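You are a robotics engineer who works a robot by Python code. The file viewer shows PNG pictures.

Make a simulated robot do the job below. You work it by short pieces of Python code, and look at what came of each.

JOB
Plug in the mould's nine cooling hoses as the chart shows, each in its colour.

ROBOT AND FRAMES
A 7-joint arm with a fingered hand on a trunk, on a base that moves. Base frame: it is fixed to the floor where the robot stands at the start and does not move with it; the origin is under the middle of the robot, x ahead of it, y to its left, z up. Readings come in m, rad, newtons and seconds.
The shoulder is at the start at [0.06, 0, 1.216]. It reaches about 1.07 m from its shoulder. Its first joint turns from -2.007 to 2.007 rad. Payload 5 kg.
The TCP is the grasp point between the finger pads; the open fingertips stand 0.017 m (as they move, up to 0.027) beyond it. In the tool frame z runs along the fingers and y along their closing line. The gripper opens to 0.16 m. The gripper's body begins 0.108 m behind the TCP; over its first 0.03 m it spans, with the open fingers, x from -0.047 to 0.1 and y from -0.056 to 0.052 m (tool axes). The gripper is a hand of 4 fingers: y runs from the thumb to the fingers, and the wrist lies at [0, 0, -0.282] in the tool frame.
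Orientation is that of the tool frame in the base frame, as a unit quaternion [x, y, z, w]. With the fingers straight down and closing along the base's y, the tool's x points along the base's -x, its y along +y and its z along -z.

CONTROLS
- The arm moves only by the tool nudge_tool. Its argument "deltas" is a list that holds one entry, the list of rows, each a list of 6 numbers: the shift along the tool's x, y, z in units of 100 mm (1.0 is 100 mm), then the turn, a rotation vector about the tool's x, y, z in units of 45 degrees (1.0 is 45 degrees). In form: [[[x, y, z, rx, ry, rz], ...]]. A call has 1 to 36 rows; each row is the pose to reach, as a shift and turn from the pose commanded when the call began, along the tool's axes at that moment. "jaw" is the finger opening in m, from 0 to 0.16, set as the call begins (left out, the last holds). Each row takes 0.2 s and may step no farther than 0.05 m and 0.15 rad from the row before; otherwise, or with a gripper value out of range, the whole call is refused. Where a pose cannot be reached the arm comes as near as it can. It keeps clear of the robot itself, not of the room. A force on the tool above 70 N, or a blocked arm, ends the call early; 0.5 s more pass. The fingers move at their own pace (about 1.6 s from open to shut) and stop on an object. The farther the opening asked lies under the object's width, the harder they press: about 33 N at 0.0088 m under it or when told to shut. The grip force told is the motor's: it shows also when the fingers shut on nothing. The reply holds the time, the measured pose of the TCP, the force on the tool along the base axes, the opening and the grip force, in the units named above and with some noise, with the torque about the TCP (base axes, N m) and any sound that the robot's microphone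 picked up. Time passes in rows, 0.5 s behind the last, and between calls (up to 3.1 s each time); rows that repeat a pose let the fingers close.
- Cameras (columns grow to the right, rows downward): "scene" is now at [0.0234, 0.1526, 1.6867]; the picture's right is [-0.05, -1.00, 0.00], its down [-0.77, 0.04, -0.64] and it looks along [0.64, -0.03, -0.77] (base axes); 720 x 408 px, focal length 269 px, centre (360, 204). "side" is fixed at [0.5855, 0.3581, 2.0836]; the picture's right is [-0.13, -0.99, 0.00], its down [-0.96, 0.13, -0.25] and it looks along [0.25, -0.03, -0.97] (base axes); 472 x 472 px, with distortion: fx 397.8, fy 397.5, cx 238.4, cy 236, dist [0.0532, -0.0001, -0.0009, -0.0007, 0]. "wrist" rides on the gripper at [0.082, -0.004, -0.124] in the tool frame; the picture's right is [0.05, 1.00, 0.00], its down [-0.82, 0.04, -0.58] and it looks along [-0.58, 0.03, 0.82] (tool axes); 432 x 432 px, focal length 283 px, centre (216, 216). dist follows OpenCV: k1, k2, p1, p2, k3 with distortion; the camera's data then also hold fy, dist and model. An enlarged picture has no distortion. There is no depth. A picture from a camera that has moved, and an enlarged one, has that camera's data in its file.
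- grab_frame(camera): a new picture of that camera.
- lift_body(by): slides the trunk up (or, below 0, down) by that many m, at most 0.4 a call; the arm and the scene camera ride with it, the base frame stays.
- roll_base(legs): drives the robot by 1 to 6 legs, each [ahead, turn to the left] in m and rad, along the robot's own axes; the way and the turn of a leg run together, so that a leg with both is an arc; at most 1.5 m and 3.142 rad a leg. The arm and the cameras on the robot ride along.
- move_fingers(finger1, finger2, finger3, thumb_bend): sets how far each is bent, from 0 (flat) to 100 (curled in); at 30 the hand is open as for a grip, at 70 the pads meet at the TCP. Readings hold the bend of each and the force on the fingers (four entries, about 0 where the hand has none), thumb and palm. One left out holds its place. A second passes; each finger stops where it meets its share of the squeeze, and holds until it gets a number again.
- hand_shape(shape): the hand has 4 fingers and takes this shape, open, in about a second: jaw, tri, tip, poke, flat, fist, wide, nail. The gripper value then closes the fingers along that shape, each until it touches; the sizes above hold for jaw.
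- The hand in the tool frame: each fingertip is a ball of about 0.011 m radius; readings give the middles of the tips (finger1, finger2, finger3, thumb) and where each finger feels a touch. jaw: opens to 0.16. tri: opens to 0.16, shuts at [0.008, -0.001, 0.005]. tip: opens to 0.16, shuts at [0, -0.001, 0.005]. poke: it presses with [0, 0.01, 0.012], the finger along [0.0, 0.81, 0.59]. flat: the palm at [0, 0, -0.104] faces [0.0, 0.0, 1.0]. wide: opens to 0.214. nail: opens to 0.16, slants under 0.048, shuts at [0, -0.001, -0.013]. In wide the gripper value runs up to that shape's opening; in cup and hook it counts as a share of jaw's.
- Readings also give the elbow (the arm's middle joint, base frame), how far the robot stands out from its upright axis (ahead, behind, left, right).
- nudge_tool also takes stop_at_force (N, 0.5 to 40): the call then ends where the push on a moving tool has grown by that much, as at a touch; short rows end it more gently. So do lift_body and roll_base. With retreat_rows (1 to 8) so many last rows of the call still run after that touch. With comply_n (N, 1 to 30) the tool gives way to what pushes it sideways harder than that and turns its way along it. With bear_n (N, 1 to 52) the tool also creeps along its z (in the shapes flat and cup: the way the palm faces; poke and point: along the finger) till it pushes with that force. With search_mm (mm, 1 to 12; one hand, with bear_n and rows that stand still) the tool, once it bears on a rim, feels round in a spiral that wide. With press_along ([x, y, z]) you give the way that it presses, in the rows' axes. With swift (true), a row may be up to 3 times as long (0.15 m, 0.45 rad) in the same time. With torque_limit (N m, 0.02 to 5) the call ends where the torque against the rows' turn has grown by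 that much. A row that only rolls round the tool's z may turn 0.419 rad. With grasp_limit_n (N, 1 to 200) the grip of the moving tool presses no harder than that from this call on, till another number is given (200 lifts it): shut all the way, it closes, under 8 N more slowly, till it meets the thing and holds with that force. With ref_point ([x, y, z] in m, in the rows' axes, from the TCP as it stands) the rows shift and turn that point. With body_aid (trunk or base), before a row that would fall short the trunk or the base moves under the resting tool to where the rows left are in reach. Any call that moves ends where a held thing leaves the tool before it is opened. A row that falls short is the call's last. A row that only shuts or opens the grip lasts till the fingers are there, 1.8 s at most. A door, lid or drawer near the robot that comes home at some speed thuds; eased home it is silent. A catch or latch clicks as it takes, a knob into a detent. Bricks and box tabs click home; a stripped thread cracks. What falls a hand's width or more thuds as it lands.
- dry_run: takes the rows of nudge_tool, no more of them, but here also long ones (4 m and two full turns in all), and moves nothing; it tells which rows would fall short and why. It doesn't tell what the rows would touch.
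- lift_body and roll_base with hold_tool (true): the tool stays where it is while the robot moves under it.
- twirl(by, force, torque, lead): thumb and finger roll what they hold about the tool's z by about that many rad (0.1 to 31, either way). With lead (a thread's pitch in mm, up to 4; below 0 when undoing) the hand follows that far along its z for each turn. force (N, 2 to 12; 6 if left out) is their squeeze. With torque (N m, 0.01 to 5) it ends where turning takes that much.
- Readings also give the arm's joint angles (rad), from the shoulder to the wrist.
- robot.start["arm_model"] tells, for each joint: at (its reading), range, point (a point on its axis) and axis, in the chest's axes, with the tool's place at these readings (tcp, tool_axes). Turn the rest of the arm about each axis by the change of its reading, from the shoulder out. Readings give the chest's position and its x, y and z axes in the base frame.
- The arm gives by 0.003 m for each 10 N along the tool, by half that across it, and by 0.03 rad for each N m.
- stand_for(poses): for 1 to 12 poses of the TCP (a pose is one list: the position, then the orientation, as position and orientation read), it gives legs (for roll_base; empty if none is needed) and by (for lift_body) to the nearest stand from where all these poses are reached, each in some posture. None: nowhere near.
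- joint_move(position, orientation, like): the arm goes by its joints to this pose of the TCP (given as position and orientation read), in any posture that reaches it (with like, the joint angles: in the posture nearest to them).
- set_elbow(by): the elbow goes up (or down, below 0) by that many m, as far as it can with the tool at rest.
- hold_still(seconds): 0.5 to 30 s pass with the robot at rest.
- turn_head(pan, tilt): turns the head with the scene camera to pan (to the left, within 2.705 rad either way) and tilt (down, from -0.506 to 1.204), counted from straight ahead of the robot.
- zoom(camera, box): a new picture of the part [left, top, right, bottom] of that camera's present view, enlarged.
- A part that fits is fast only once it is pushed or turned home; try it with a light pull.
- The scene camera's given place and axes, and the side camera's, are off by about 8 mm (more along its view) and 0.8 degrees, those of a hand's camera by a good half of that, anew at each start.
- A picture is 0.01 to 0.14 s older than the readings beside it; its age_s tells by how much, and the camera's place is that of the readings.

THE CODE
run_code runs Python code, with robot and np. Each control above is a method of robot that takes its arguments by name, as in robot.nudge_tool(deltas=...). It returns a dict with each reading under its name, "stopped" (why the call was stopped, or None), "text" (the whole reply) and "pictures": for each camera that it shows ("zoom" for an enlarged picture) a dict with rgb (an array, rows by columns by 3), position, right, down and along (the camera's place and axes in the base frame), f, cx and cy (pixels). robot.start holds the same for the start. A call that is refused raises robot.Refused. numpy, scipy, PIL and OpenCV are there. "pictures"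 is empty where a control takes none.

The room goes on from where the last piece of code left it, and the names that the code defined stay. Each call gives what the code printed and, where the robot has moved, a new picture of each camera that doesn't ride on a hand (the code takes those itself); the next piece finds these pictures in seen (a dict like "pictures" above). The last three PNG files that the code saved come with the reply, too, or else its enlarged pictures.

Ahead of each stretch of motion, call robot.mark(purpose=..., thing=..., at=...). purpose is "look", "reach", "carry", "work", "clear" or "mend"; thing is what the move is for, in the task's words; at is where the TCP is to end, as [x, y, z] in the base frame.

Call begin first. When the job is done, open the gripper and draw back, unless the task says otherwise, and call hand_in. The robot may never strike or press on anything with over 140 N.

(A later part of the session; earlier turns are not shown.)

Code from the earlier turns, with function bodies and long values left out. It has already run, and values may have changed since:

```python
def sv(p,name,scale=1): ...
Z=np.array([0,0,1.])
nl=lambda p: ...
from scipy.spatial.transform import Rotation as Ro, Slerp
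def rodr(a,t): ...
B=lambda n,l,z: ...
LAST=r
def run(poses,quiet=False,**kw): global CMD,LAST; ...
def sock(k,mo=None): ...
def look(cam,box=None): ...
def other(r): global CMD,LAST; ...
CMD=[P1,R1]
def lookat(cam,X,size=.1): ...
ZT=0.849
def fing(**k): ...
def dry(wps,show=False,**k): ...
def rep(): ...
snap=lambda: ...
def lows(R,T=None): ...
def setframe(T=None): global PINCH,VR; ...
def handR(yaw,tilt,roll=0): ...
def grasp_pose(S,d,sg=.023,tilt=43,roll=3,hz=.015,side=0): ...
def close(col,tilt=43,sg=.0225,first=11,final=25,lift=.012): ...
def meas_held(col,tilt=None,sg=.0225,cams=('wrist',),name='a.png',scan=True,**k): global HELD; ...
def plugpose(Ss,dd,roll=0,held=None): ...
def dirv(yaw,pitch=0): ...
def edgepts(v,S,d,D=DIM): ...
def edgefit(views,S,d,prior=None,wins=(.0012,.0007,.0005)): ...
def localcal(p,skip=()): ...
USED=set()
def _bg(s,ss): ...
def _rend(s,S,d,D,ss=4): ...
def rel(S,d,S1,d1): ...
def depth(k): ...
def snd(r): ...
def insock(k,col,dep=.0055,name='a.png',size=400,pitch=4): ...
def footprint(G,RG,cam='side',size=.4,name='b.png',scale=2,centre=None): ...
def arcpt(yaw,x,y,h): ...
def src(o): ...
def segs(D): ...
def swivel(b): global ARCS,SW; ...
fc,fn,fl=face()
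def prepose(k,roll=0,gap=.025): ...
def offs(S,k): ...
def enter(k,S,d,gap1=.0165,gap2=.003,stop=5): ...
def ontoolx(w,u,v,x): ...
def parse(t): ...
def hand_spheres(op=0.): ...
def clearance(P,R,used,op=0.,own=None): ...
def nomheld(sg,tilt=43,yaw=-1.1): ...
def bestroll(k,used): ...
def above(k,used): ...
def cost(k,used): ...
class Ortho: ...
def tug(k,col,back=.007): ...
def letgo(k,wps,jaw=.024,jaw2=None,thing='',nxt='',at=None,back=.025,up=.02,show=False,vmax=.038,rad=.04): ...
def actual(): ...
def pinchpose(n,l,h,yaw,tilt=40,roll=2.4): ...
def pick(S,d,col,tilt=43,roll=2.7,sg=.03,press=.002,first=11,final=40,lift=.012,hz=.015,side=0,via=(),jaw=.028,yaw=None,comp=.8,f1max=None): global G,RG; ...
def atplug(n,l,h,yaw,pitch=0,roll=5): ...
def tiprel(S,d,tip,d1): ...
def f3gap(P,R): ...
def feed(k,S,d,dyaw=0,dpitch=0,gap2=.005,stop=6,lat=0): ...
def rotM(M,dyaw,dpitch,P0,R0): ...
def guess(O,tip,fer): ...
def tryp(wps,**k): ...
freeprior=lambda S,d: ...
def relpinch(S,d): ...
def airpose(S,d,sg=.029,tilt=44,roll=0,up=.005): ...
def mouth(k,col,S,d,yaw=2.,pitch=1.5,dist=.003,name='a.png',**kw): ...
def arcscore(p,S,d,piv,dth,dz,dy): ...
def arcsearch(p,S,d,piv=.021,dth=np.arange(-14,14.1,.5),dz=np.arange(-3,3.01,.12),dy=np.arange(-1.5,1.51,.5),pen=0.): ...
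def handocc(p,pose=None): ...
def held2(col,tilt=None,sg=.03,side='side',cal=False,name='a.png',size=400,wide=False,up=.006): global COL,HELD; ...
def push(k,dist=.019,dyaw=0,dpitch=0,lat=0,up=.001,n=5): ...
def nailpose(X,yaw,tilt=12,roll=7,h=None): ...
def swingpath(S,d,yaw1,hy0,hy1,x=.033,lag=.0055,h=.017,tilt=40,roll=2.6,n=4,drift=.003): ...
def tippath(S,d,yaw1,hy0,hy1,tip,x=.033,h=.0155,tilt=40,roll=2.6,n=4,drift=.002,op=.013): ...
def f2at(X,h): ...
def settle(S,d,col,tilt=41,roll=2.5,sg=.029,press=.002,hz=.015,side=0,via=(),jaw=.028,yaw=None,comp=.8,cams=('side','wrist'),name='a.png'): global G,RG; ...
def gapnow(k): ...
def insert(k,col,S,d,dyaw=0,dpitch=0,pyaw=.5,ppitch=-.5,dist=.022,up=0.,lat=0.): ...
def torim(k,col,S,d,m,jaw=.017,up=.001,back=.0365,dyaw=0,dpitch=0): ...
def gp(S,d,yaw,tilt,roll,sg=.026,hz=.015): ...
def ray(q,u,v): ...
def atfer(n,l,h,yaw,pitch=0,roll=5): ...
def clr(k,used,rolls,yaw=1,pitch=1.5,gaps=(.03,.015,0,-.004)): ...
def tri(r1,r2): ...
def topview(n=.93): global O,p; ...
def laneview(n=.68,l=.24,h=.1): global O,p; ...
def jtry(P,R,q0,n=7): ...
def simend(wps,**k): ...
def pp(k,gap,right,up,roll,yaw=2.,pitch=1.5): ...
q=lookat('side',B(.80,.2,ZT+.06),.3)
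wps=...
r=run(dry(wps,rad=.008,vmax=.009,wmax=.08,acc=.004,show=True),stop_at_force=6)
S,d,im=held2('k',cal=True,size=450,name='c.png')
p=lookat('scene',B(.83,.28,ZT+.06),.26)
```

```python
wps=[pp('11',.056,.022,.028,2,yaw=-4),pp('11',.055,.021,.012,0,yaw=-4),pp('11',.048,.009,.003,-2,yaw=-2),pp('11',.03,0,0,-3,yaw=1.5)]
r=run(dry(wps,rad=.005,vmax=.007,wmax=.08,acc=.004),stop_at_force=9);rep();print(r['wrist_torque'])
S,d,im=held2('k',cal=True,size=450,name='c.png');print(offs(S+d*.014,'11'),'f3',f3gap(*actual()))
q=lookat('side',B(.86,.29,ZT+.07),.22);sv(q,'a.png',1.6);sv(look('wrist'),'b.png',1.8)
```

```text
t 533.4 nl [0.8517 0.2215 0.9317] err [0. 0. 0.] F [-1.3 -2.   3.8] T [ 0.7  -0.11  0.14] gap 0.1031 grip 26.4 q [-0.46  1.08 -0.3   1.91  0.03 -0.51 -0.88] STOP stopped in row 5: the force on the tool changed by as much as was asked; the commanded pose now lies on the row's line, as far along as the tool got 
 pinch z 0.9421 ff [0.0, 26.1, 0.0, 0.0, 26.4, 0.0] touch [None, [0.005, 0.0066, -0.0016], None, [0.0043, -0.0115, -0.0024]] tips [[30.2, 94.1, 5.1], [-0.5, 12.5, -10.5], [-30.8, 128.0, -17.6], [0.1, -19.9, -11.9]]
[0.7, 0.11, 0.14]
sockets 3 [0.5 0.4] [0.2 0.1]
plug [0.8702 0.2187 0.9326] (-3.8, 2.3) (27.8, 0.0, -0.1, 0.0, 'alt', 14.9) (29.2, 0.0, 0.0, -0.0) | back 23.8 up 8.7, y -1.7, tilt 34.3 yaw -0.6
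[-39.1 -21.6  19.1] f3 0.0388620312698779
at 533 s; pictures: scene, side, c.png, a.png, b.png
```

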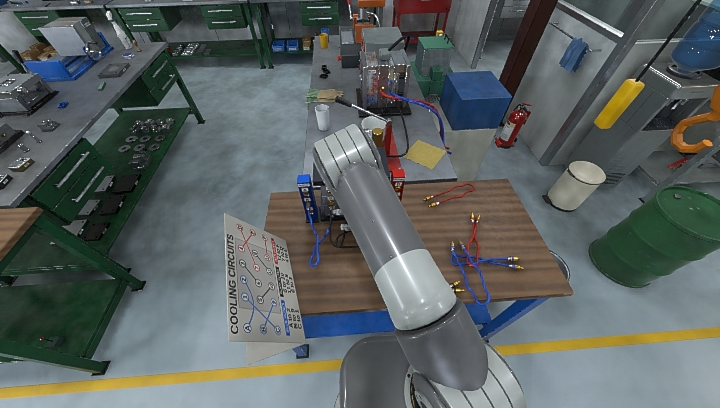

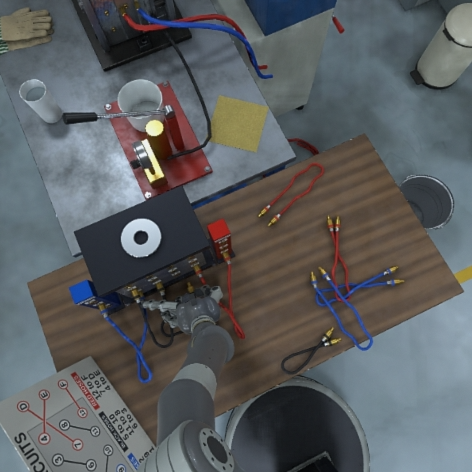

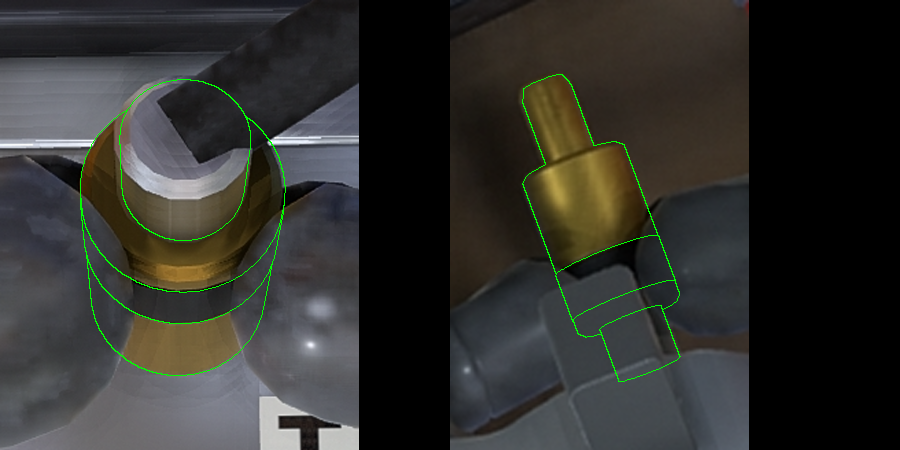

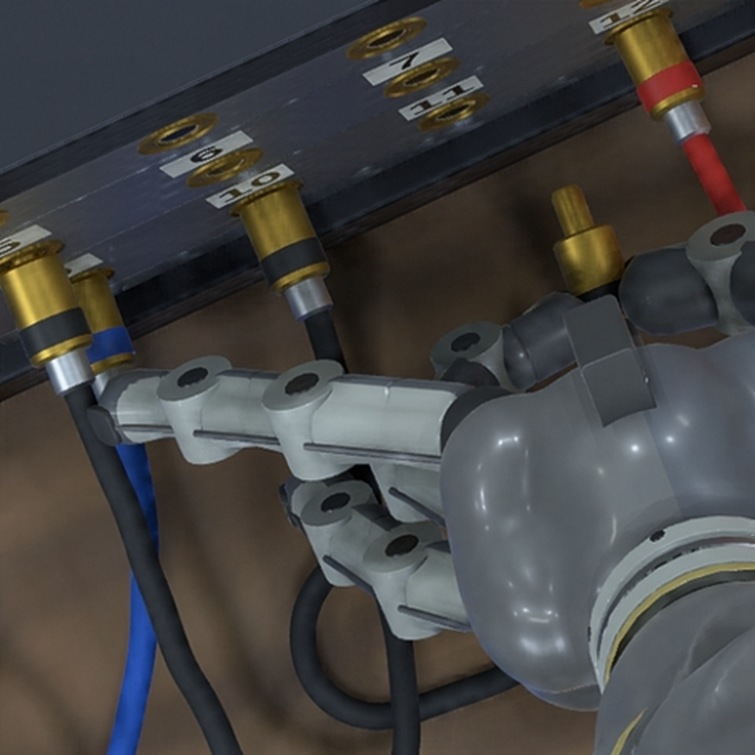

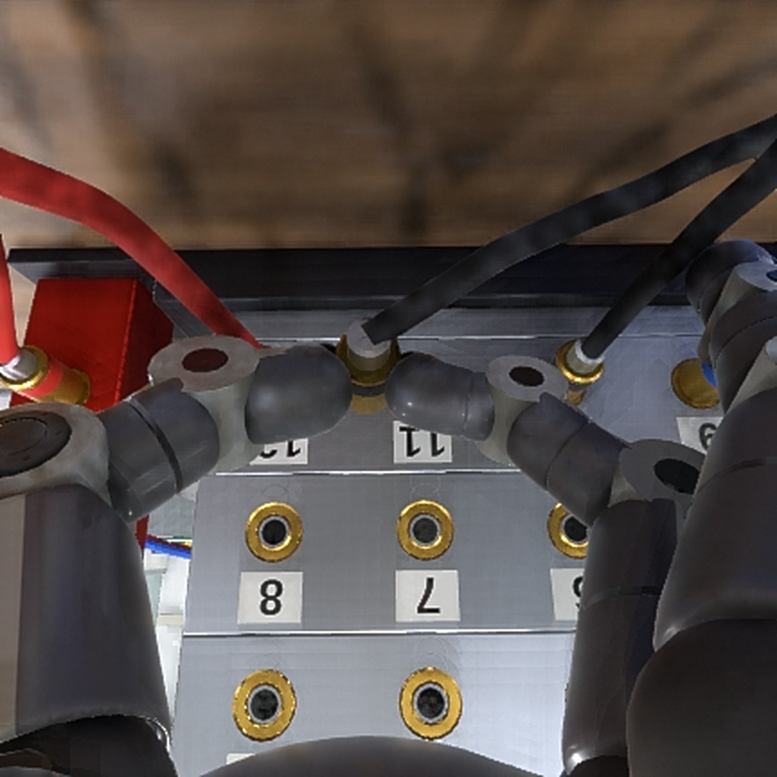

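```python
r=other(robot.move_fingers(finger3=12));rep();print(nl(np.array(r['force'])).round(1),r['wrist_torque'])
wps=[pp('11',.052,.014,.012,-1,yaw=-3),pp('11',.046,.006,.002,-2,yaw=-1),pp('11',.03,0,0,-2,yaw=1.5)]
r=run(dry(wps,rad=.005,vmax=.007,wmax=.08,acc=.004),stop_at_force=9);rep();print(r['wrist_torque'])
S,d,im=held2('k',cal=True,size=450,name='c.png');print(offs(S+d*.014,'11'),'f3',f3gap(*actual()))
q=lookat('side',B(.86,.29,ZT+.07),.22);sv(q,'a.png',1.6);sv(look('wrist'),'b.png',1.8)
```

```text
pinch z 0.9431 ff [0.1, 26.2, 0.0, 0.1, 26.3, 0.0] touch [None, [0.0039, 0.006, -0.0022], None, [0.0036, -0.0105, -0.0019]] tips [[30.2, 94.1, 5.1], [-0.5, 12.5, -10.5], [-30.1, 126.8, -16.7], [0.1, -19.9, -11.9]]
[-2.3  0.   5.5] [0.85, 0.06, 0.33]
t 535.5 nl [0.853  0.2269 0.9306] err [0. 0. 0.] F [-0.3 -0.4 -1.3] T [ 0.02  0.   -0.01] gap 0.1029 grip 27.2 q [-0.47  1.08 -0.3   1.9   0.03 -0.5  -0.89] STOP stopped in row 2: the force on the tool changed by as much as was asked; the commanded pose now lies on the row's line, as far along as the tool got 
 pinch z 0.9420 ff [0.0, 26.2, 0.1, 0.1, 26.4, 0.0] touch [None, [0.0041, 0.0058, -0.0024], None, [0.0039, -0.0107, -0.0025]] tips [[30.1, 92.7, 5.0], [-0.5, 12.5, -10.5], [-29.4, 116.4, -8.1], [0.1, -19.9, -11.9]]
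[0.02, 0.01, -0.01]
sockets 4 [-0.2  1. ] [0.4 0.1]
plug [0.8719 0.222  0.9317] (-2.8, 2.1) (29.5, 0.0, -0.1, 0.0, 'alt', 18.0) (29.6, 0.0, 0.0, -0.0) | back 23.5 up 8.7, y -1.8, tilt 34.3 yaw -0.3
[-37.3 -18.   18.2] f3 0.03844015460059563
at 536 s; pictures: scene, side, c.png, a.png, b.png
```

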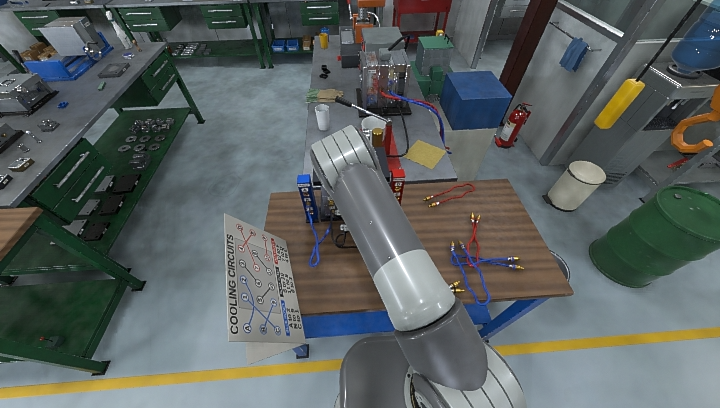

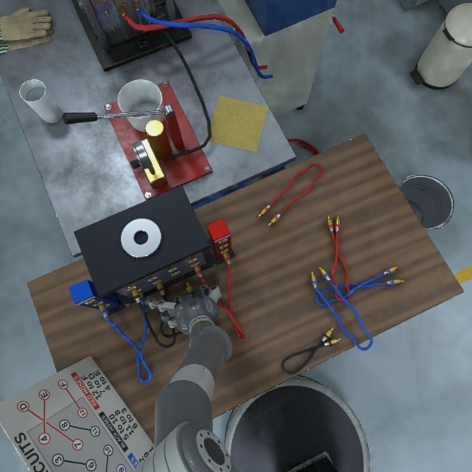

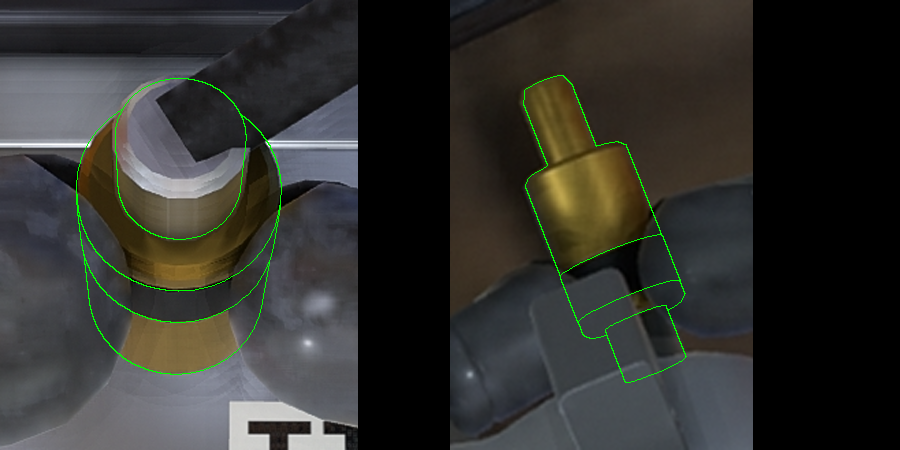

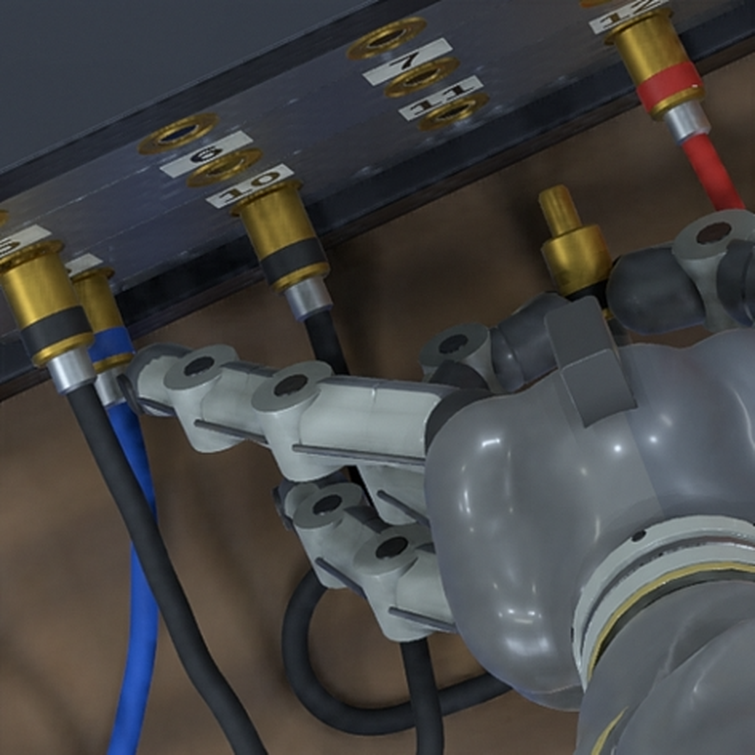

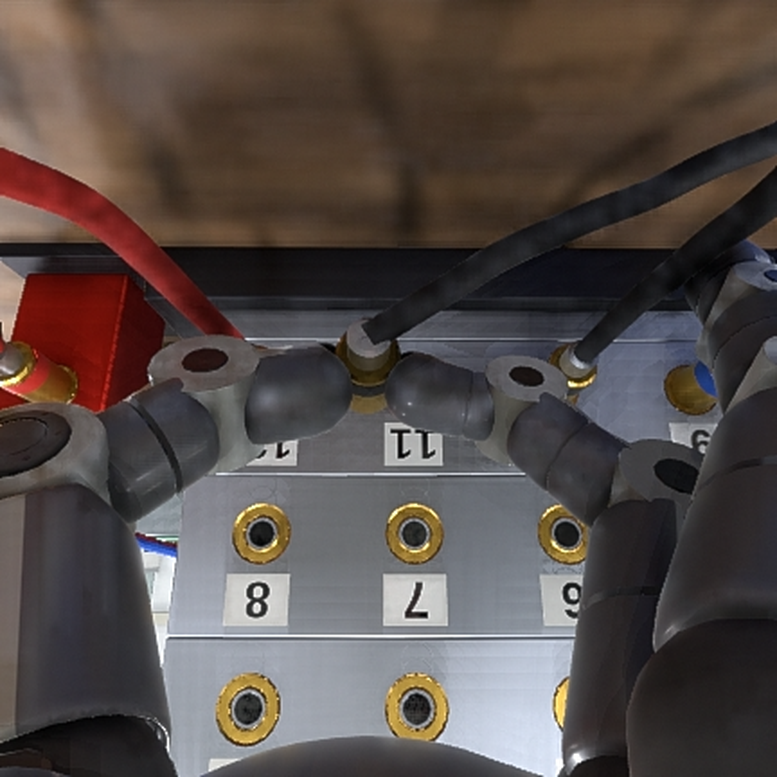

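```python
wps=[pp('11',.046,.006,.004,-2,yaw=-1),pp('11',.03,0,0,-2,yaw=1.5)]
r=run(dry(wps,rad=.005,vmax=.007,wmax=.08,acc=.004),stop_at_force=9);rep();print(r['wrist_torque'])
S,d,im=held2('k',cal=True,size=450,name='c.png');print(offs(S+d*.014,'11'),'f3',f3gap(*actual()))
q=lookat('side',B(.86,.29,ZT+.07),.22);sv(q,'a.png',1.6);sv(look('wrist'),'b.png',1.8)
```

```text
t 537.6 nl [0.8762 0.2379 0.9137] err [ 0.3581 -2.8927  0.9022] F [-0.7 -0.8  0.6] T [ 0.07 -0.04  0.03] gap 0.1029 grip 25.4 q [-0.52  1.15 -0.34  1.79  0.01 -0.4  -0.95]  
 pinch z 0.9241 ff [0.1, 25.5, 0.6, 0.0, 25.4, 0.1] touch [None, [0.0039, 0.0058, -0.0014], [-0.0268, 0.1189, 0.0008], [0.0049, -0.0102, -0.0022]] tips [[30.1, 92.7, 5.0], [-0.5, 12.5, -10.5], [-29.7, 116.1, -6.6], [0.1, -19.9, -11.9]]
[0.08, -0.02, 0.03]
sockets 3 [1.  0.4] [0.3 0. ]
plug [0.8941 0.2362 0.9143] (-0.2, 1.7) (30.8, 0.0, -0.1, 0.0, 'alt', 18.7) (30.5, 0.2, -0.1, 0.2) | back 23.3 up 8.7, y -1.7, tilt 33.9 yaw -1.3
[-15.2  -3.2   0.7] f3 0.023047048041573367
at 538 s; pictures: scene, side, c.png, a.png, b.png
```

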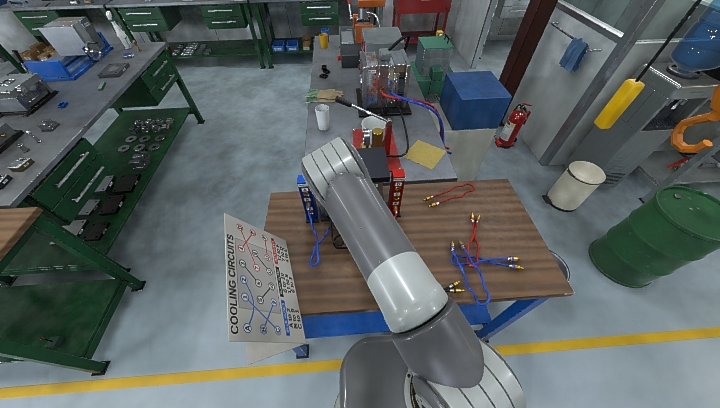

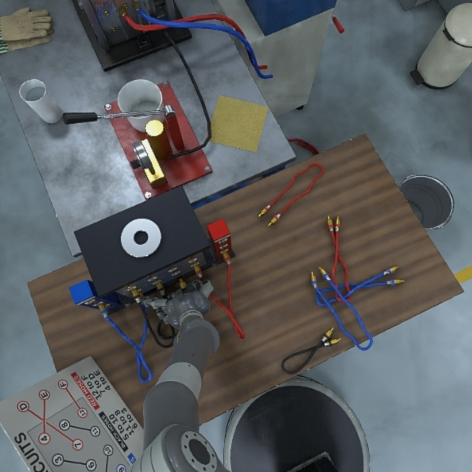

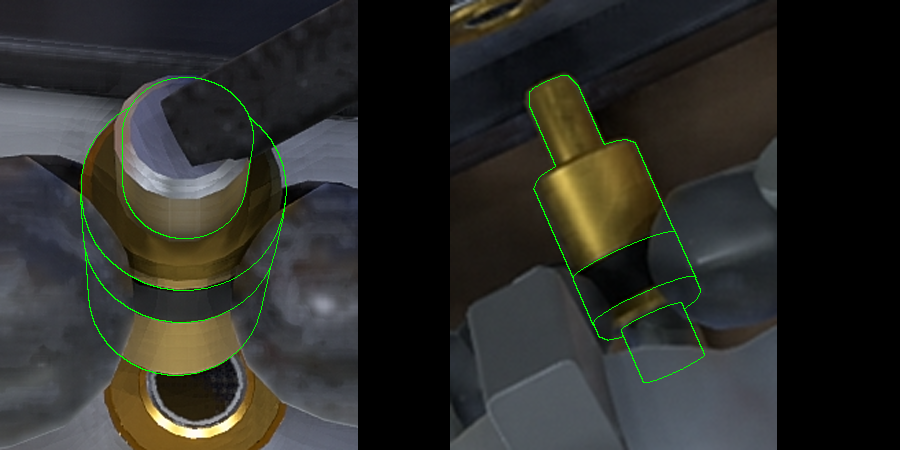

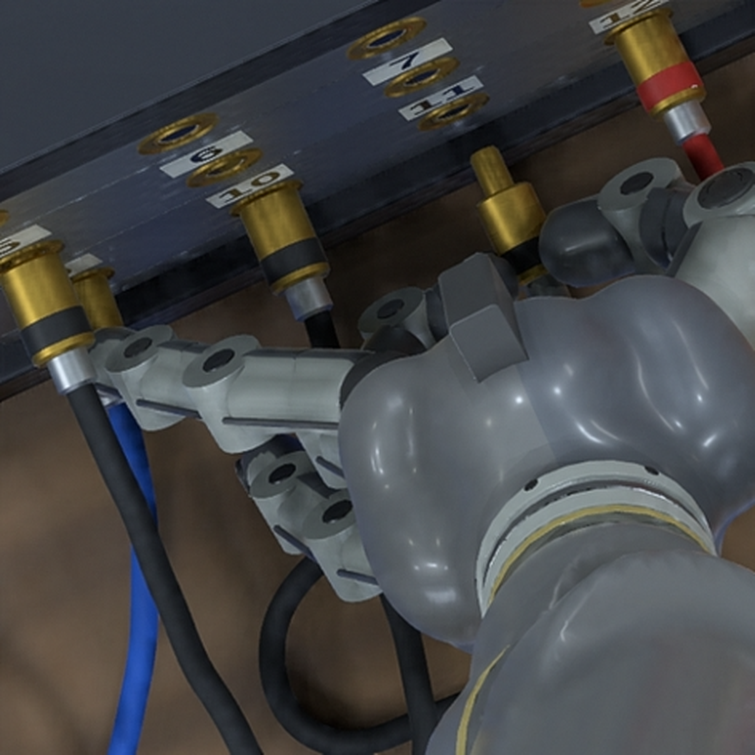

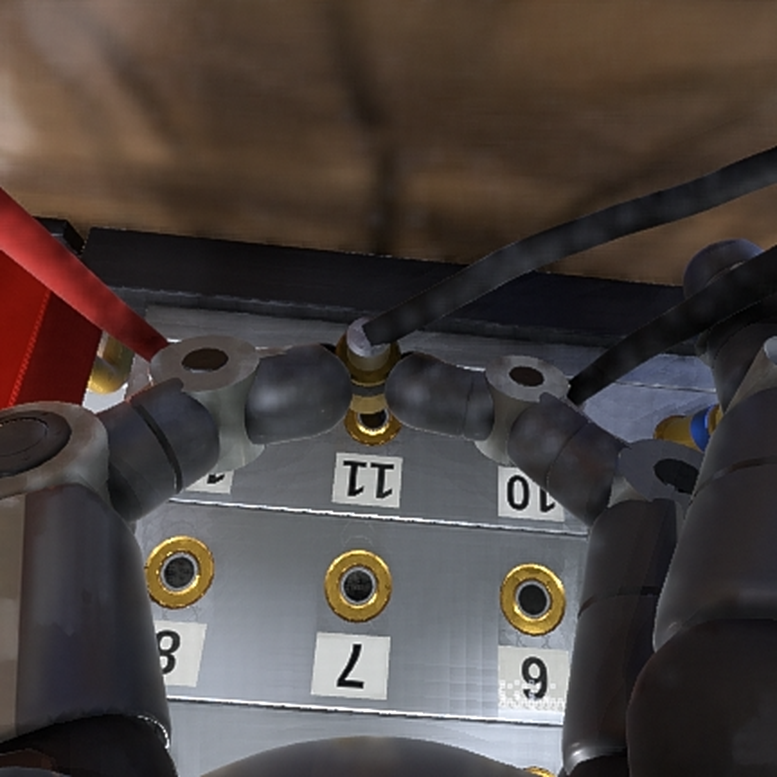

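```python
r=other(robot.move_fingers(finger3=2));rep();print(nl(np.array(r['force'])).round(1),r['wrist_torque'])
S,d,o=mouth('11','k',S,d,yaw=2.2,pitch=1.5);print(LAST['wrist_torque'],LAST['finger forces'])
```

```text
pinch z 0.9237 ff [0.0, 21.7, 0.0, 0.1, 21.7, 0.0] touch [None, [0.0042, 0.0077, -0.0017], None, [0.0031, -0.0086, -0.002]] tips [[30.1, 92.7, 5.0], [0.0, 14.6, -9.6], [-29.5, 124.2, -14.8], [-0.1, -17.3, -13.3]]
[0.5 0.5 0. ] [0.02, 0.0, 0.01]
sockets 2 [1.  0.7] [0.3 0. ]
plug [0.9061 0.241  0.9125] (-1.1, 1.5) (25.0, 0.5, -0.4, 2.0, 'alt', 15.4) (26.9, 0.0, 0.0, 0.2) | back 23.3 up 8.8, y 0.6, tilt 33.7 yaw -4.5
tip [-3.2  1.5 -1.1] dir (-1.1, 1.5) f3 gap 15.9 F [-0.3 -0.2 -0.8]
[0.0, 0.01, -0.02] [0.0, 21.7, 0.0, 0.0, 21.6, 0.0]
at 539 s; pictures: scene, side, a.png
```

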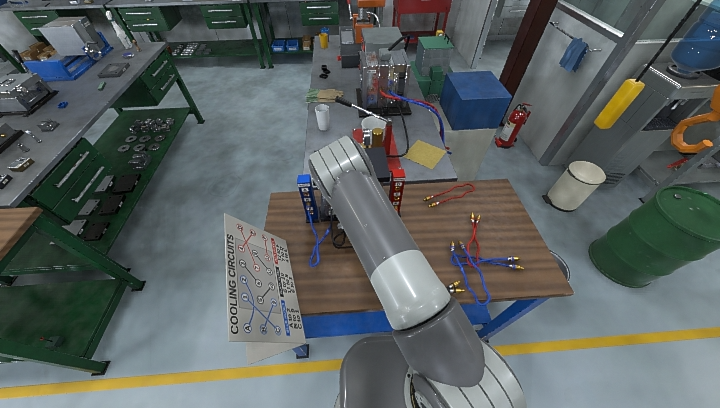

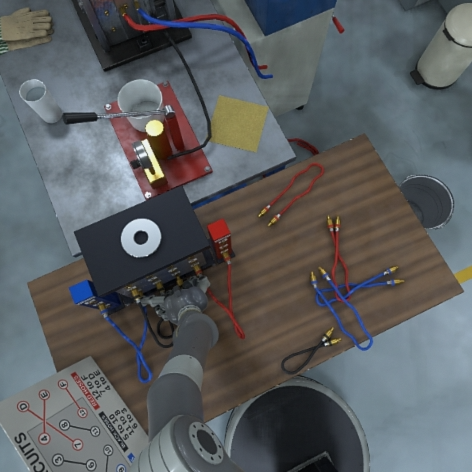

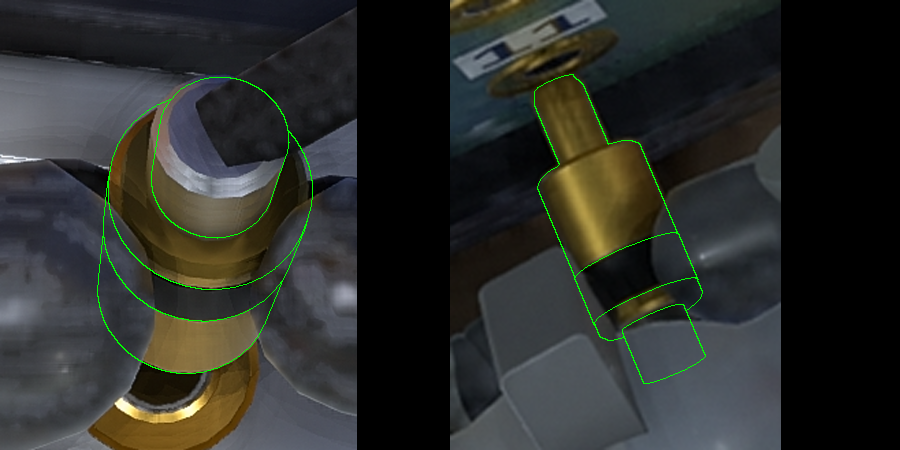

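```python
robot.mark(purpose='work',thing='black hose plug into port 11',at=(CMD[0]+fn*.018).tolist())
g0=(sock('11')-S)@fn-gapnow('11')
r=feed('11',S,d,gap2=.004,stop=7);print('gap',(gapnow('11')+g0)*1e3,nl(np.array(r['force'])).round(1),r['finger forces'],'f3',f3gap(*actual()))
S,d,m=insock('11','k',pitch=1.5,dep=.0065)
```

```text
t 541.4 nl [0.8993 0.2395 0.9143] err [0. 0. 0.] F [-1.3  1.3 -0.6] T [0.   0.01 0.01] gap 0.1005 grip 22.3 q [-0.47  1.16 -0.31  1.72 -0.08 -0.35 -0.97] STOP stopped in row 6: the force on the tool changed by as much as was asked; the commanded pose now lies on the row's line, as far along as the tool got 
  >> ["stopped in row 6: the force on the tool changed by as much as was asked; the commanded pose now lies on the row's line, as far along as the tool got"]
gap 5.921532208866361 [-1.3  1.3 -0.6] [0.0, 22.3, 0.1, 0.0, 21.3, 0.1] f3 0.004944606920850775
sockets 2 [-0.2  0.6] [0.4 0. ]
gap 6.7 mm dir (-0.3, 0.7) (23.0, -0.4, 0.8, 0.4, 'alt', 11.0) pinch back 22.8 left -0.1 up 8.3
at 541 s; pictures: scene, side, a.png
```

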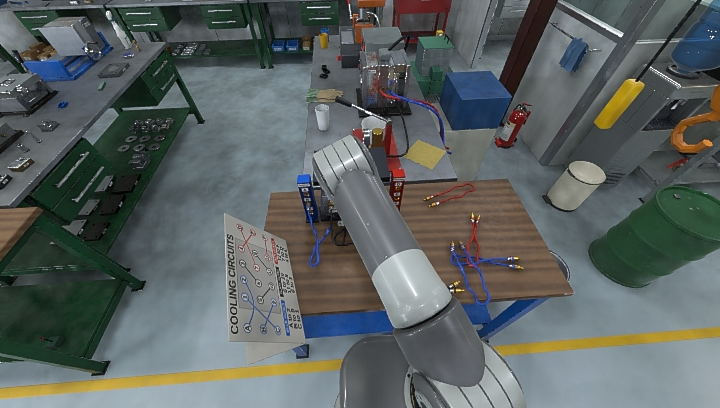

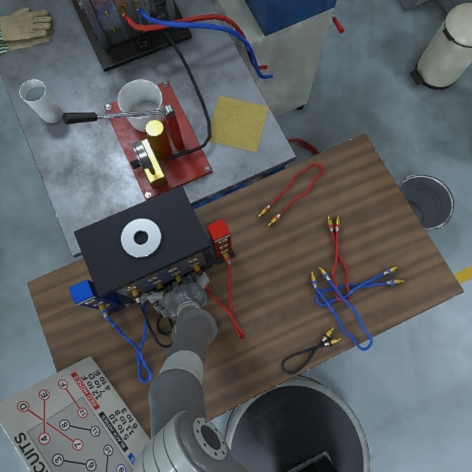

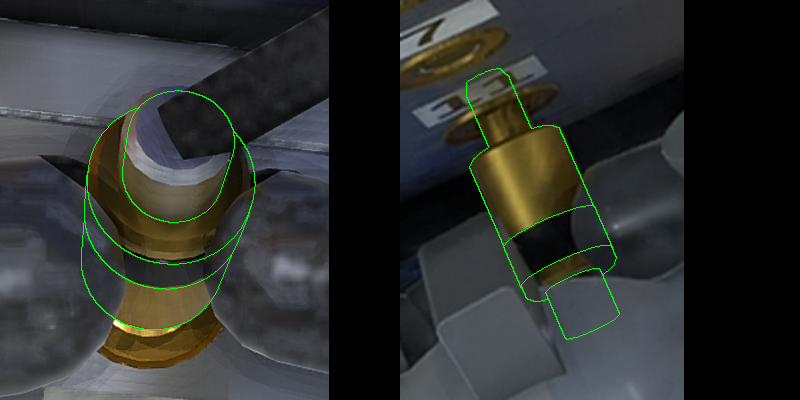

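```python
r=push('11',dist=.018,dyaw=.5,dpitch=0,up=0.0005)
S,d,m=insock('11','k',pitch=1,dep=.002)
```

```text
t 542.9 nl [0.9104 0.2368 0.9142] err [-6.909  -2.7276 -0.6   ] F [-15.7  -0.7   0.5] T [-0.24 -0.04  0.57] gap 0.1 grip 28.1 q [-0.43  1.16 -0.28  1.68 -0.14 -0.32 -0.99]  
  ff [0.0, 24.7, 7.0, 0.0, 24.6, 0.0] f3 gap -1.6 heard None
sockets 2 [-0.   1.2] [0.  0.1]
gap 3.6 mm dir (0.0, 0.9) (25.3, 0.8, 0.4, 0.0, 'alt', 13.4) pinch back 18.3 left -0.6 up 10.6
at 543 s; pictures: scene, side, a.png
```

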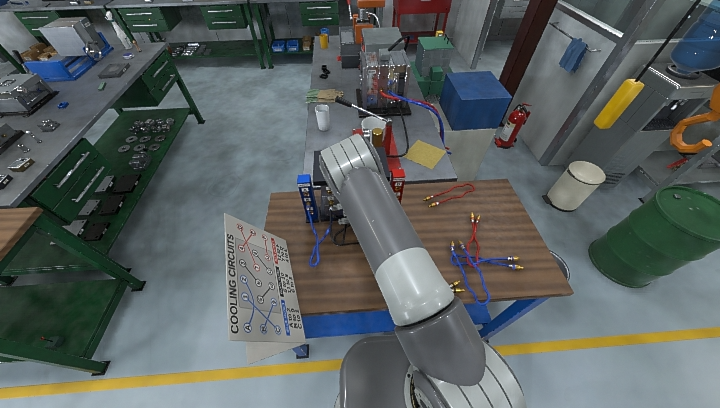

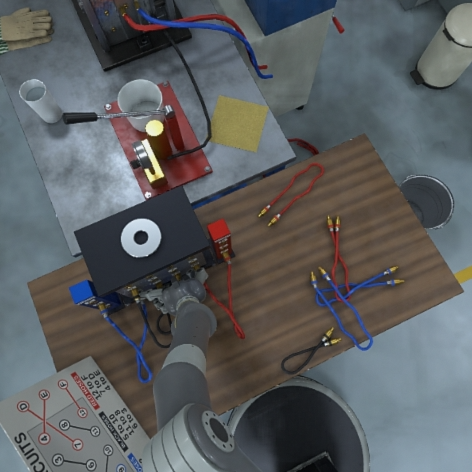

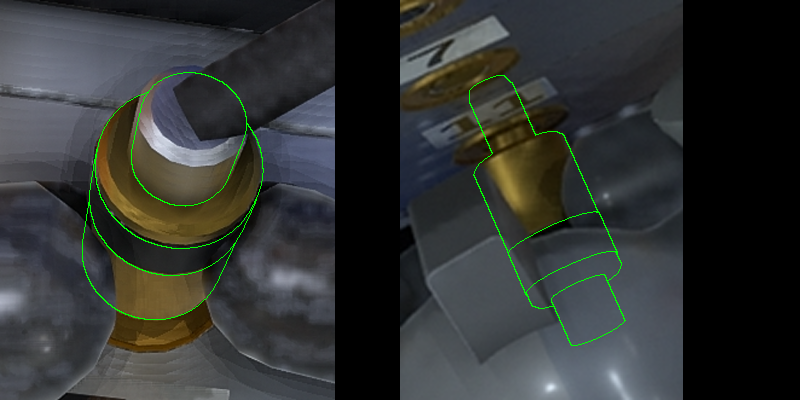

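```python
def torim2(k,col,S,d,m,jaw=.017,up=.001,back=.0365,dyaw=0,dpitch=0,droll=0,lim=25):
    Pa,Ra=actual();R0=CMD[1].copy();P0=CMD[0].copy()
    R1=rodr(fn,np.radians(droll))@rodr(Z,np.radians(dyaw))@rodr(fl,-np.radians(dpitch))@R0
    upv=np.cross(fn,R1[:,1]);upv/=np.linalg.norm(upv)
    M1=sock(k)-fn*((sock(k)-S)@fn+back)+upv*up
    P1=M1-R1@(Ra.T@(m-Pa));Pm=Pa-fn*.002
    Rh=Slerp([0,1],Ro.from_matrix([R0,R1]))(.5).as_matrix()
    r=run([((P0+Pm)/2,R0),(Pm,R0),(Pm+fn*((P1-Pm)@fn)*.5+upv*((P1-Pm)@upv)*.3,Rh),(Pm*.15+P1*.85,R1),(P1,R1)],jaw=jaw);rep()
    return P1,R1
P1,R1=torim2('11','k',S,d,m,jaw=.017,up=.003,back=.035,dpitch=6,droll=2,dyaw=-1)
S,d,m=insock('11','k',pitch=2,name='a.png');sv(look('wrist'),'b.png',1.8)
```

```text
t 544.6 nl [0.8934 0.2379 0.9092] err [-0.2571  0.4022  0.5779] F [-0.3 -0.1  1.4] T [-0.06  0.02 -0.04] gap 0.0169 grip 0.1 q [-0.51  1.2  -0.34  1.78  0.07 -0.56 -0.93]  
 pinch z 0.9181 ff [0.0, 0.1, 0.0, 0.1, 1.3, 0.0] touch [None, None, None, [0.002, -0.0545, -0.0141]] tips [[29.9, 108.4, -1.2], [-0.2, 20.8, -9.9], [-29.3, 120.8, -11.4], [0.0, -19.5, -14.0]]
sockets 3 [0.8 0. ] [0.2 0.1]
gap 3.1 mm dir (-0.3, 0.7) (22.4, -0.4, 0.5, 0.4, 'alt', 14.1) pinch back 34.6 left 0.1 up 3.3
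at 545 s; pictures: scene, side, a.png, b.png
```

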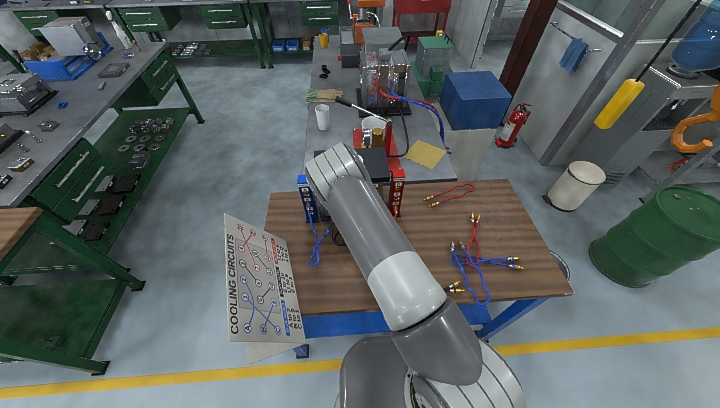

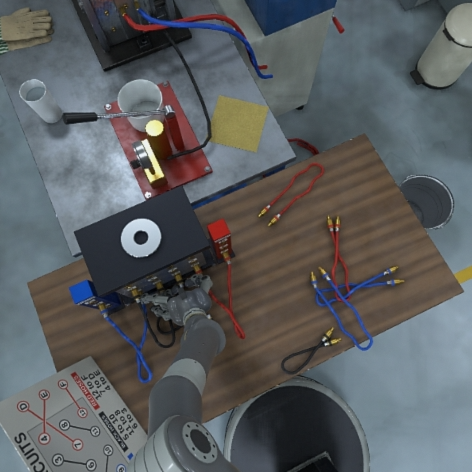

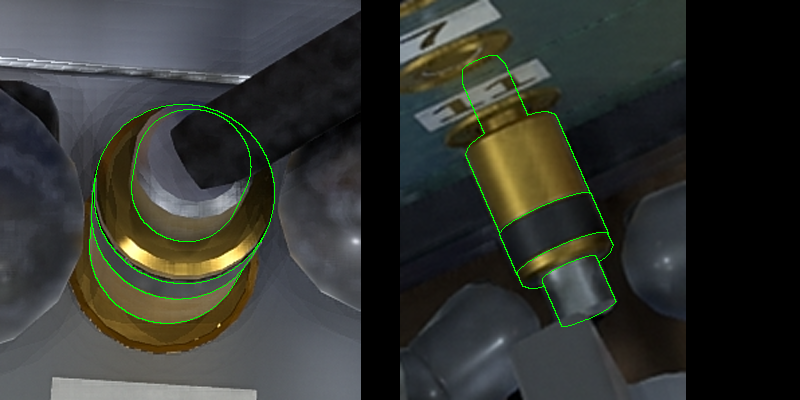

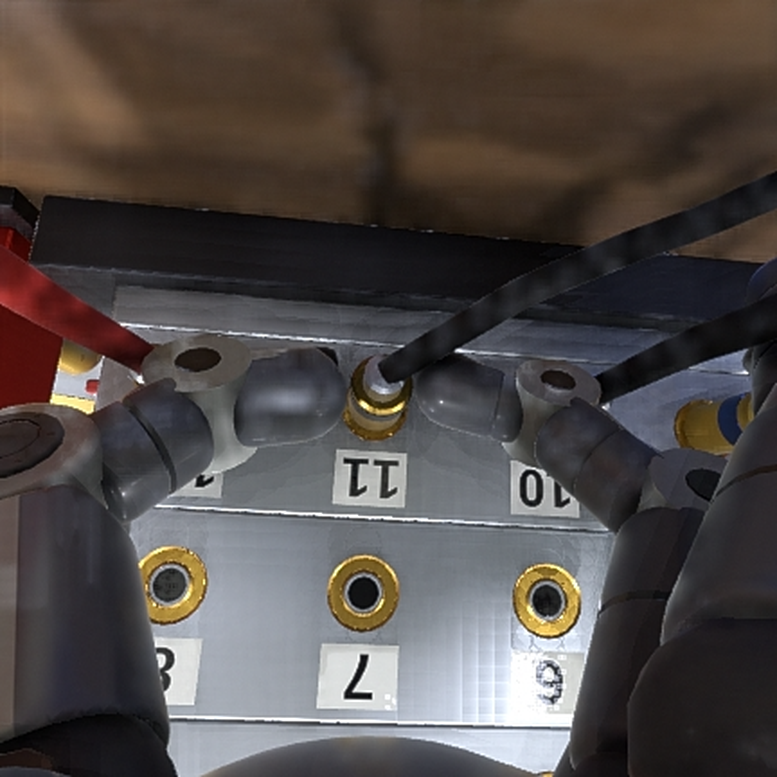

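```python
r=run([tuple(CMD)]*3,jaw=.003,grasp_limit_n=25);rep()
r=other(robot.move_fingers(finger1=28,finger3=2));rep()
r=push('11',dist=.017,dyaw=0,dpitch=0,up=0.)
S,d,m=insock('11','k',pitch=1,dep=.001)
```

```text
t 546.5 nl [0.8935 0.2378 0.9094] err [-0.162   0.3713  0.7779] F [-0.3  1.9  2.1] T [ 0.34 -0.05  0.02] gap 0.0072 grip 19.6 q [-0.5   1.2  -0.34  1.78  0.07 -0.57 -0.92]  
 pinch z 0.9192 ff [0.0, 13.5, 3.2, 0.0, 14.1, 0.0] touch [None, [-0.0066, 0.0097, -0.0019], [-0.0242, 0.1207, 0.0012], [-0.0063, -0.0098, -0.0014]] tips [[29.8, 110.9, -3.6], [0.3, 15.9, -11.6], [-29.5, 109.1, -3.0], [-0.5, -16.9, -12.4]]
 pinch z 0.9186 ff [0.1, 16.2, 0.0, 0.0, 16.8, 0.0] touch [None, [-0.0061, 0.008, -0.0014], None, [-0.0061, -0.0094, -0.001]] tips [[30.7, 94.0, 4.9], [0.0, 14.4, -11.2], [-29.6, 123.0, -13.0], [-0.5, -16.9, -12.4]]
t 548.8 nl [0.8993 0.2368 0.9081] err [-11.3985  -0.5782  -0.5221] F [-24.2   4.4   0.6] T [ 0.01 -0.12  0.01] gap 0.1011 grip 25.9 q [-0.5   1.21 -0.34  1.75  0.05 -0.53 -0.93]  {'heard': 'snap'}
  ff [0.0, 30.2, 0.1, 0.0, 22.2, 0.0] f3 gap 7.2 heard snap
sockets 2 [0.  0.3] [0.1 0.1]
gap 0.3 mm dir (0.0, -0.0) (19.0, -0.8, 0.8, -0.4, 'alt', 11.5) pinch back 32.5 left -0.4 up 2.2
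at 549 s; pictures: scene, side, a.png
```

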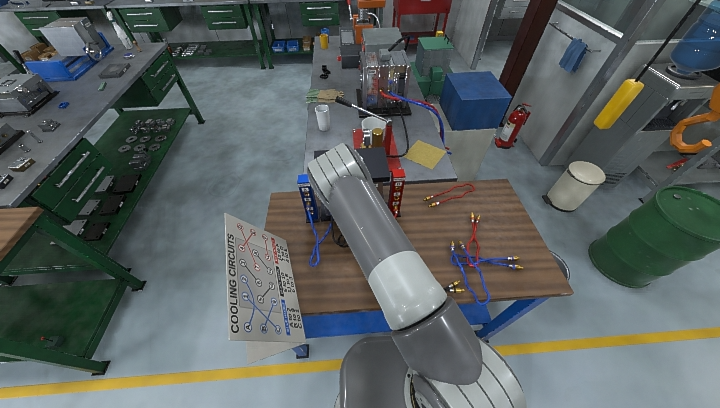

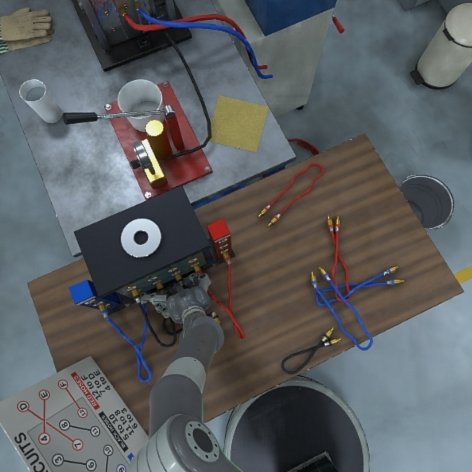

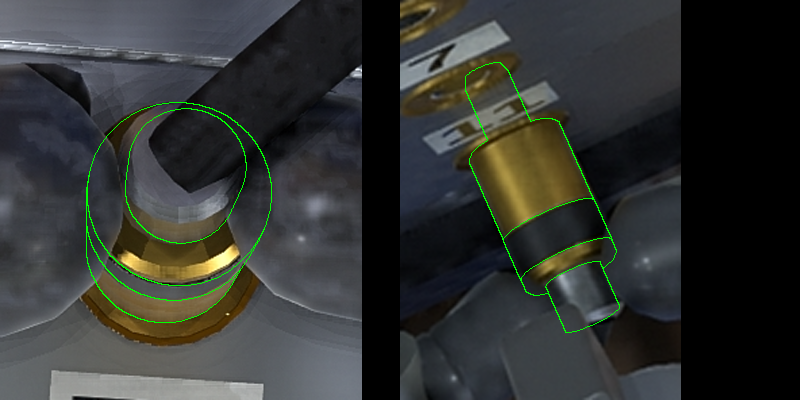

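```python
Pa,Ra=actual();R0=CMD[1].copy()
def off(b,r_,u): return (Pa-fn*b-fl*r_+Z*u,R0)
wout=[off(.003,0,0),off(.012,.011,.008),off(.022,.028,.02),off(.035,.032,.06)]
wturn=[pinchpose(.80,.21,.17,35,38,5),pinchpose(.76,.22,.16,90,30,5)]
ps=tryp(wout+wturn+[pinchpose(.75,.23,.12,150,22,5),pinchpose(.748,.23,.06,180,20,3),pinchpose(.748,.23,.015,180,20,3)],rad=.01,vmax=.03,wmax=.14)
```

```text
29 every row is in reach
[[-0.5   1.21 -0.34  1.76  0.07 -0.56 -0.93  0.  ]
 [-0.47  1.1  -0.35  1.91  0.03 -0.63 -0.92  0.  ]
 [-0.35  0.97 -0.29  2.01 -0.23 -0.67 -0.91  0.  ]
 [-0.15  0.9  -0.2   2.03 -0.71 -0.71 -0.81  0.  ]
 [-0.05  0.88 -0.18  1.98 -1.16 -0.79 -0.64  0.  ]
 [-0.06  0.91 -0.22  1.88 -1.45 -0.89 -0.54  0.  ]
 [-0.09  0.95 -0.26  1.77 -1.67 -1.02 -0.49  0.  ]
 [-0.14  0.99 -0.29  1.67 -1.83 -1.15 -0.47  0.  ]
 [-0.18  1.05 -0.31  1.56 -1.95 -1.24 -0.53  0.  ]
 [-0.23  1.1  -0.32  1.47 -2.06 -1.29 -0.62  0.  ]
 [-0.29  1.14 -0.34  1.4  -2.17 -1.32 -0.73  0.  ]
 [-0.35  1.17 -0.35  1.36 -2.27 -1.31 -0.87  0.  ]
 [-0.39  1.22 -0.35  1.33 -2.37 -1.24 -1.08  0.  ]
 [-0.42  1.28 -0.34  1.32 -2.45 -1.15 -1.28  0.  ]
 [-0.41  1.37 -0.33  1.25 -2.45 -1.12 -1.29  0.  ]]
at 549 s; pictures: scene, side
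```

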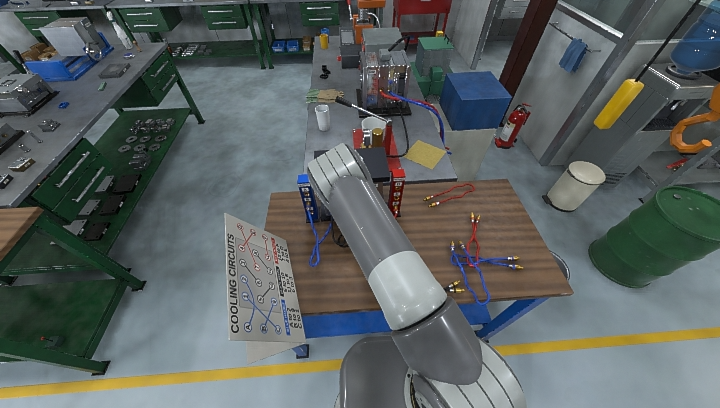

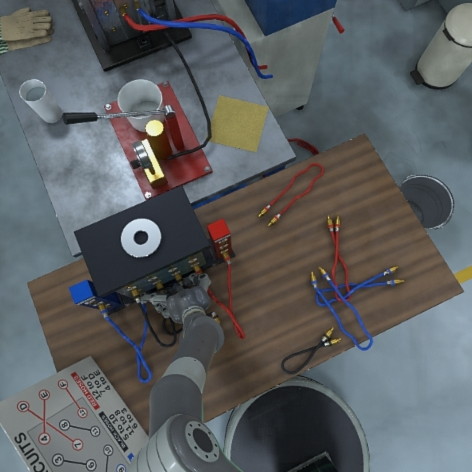

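```python
r=tug('11','k',back=.003);S,d,m=insock('11','k',pitch=1,dep=.001,name='c.png')
Pa,Ra=actual();Pa=Pa*0+CMD[0]+fn*.003
wout=[off(.012,.011,.008),off(.022,.028,.02),off(.035,.032,.06)]
robot.mark(purpose='clear',thing='black hose in port 11',at=wout[-1][0].tolist());USED.add('11')
ps=dry(wout,rad=.006,vmax=.012,acc=.005)
r=run([tuple(CMD)]*2+ps,jaw=.02,stop_at_force=12)
if not r['stopped']:
    robot.mark(purpose='reach',thing='free plug of the black hose 11-8',at=pinchpose(.748,.23,.015,180,20,3)[0].tolist())
    r=run(dry([pinchpose(.80,.205,.17,35,38,5),pinchpose(.78,.17,.17,85,32,5)],rad=.03,vmax=.035,wmax=.14),jaw=.028)
laneview(.76,.25,.03)
```

```text
tug: F [1.5 3.8 0. ] hand came back 1.4 mm
sockets 2 [-0.4 -0.2] [0.2 0. ]
gap 0.3 mm dir (0.6, 0.4) (18.3, -0.8, 0.7, -0.4, 'alt', 10.8) pinch back 33.2 left -0.7 up 2.2
t 554.1 nl [0.8643 0.2044 0.9656] err [ 0.4688 -0.8121 -2.2795] F [-0.  -0.1  0.3] T [ 0.01  0.02 -0.02] gap 0.0203 grip 0.0 q [-0.48  1.03 -0.36  1.97  0.   -0.61 -0.92]  
t 557.2 nl [0.7771 0.176  1.0088] err [-0.1067 -1.1234  0.4686] F [-0.8 -0.7 -0.5] T [ 0.01  0.03 -0.01] gap 0.0256 grip 0.1 q [-0.05  1.01 -0.31  1.6  -1.82 -1.25 -0.44]
at 557 s; pictures: scene, side, a.png, b.png, c.png
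```

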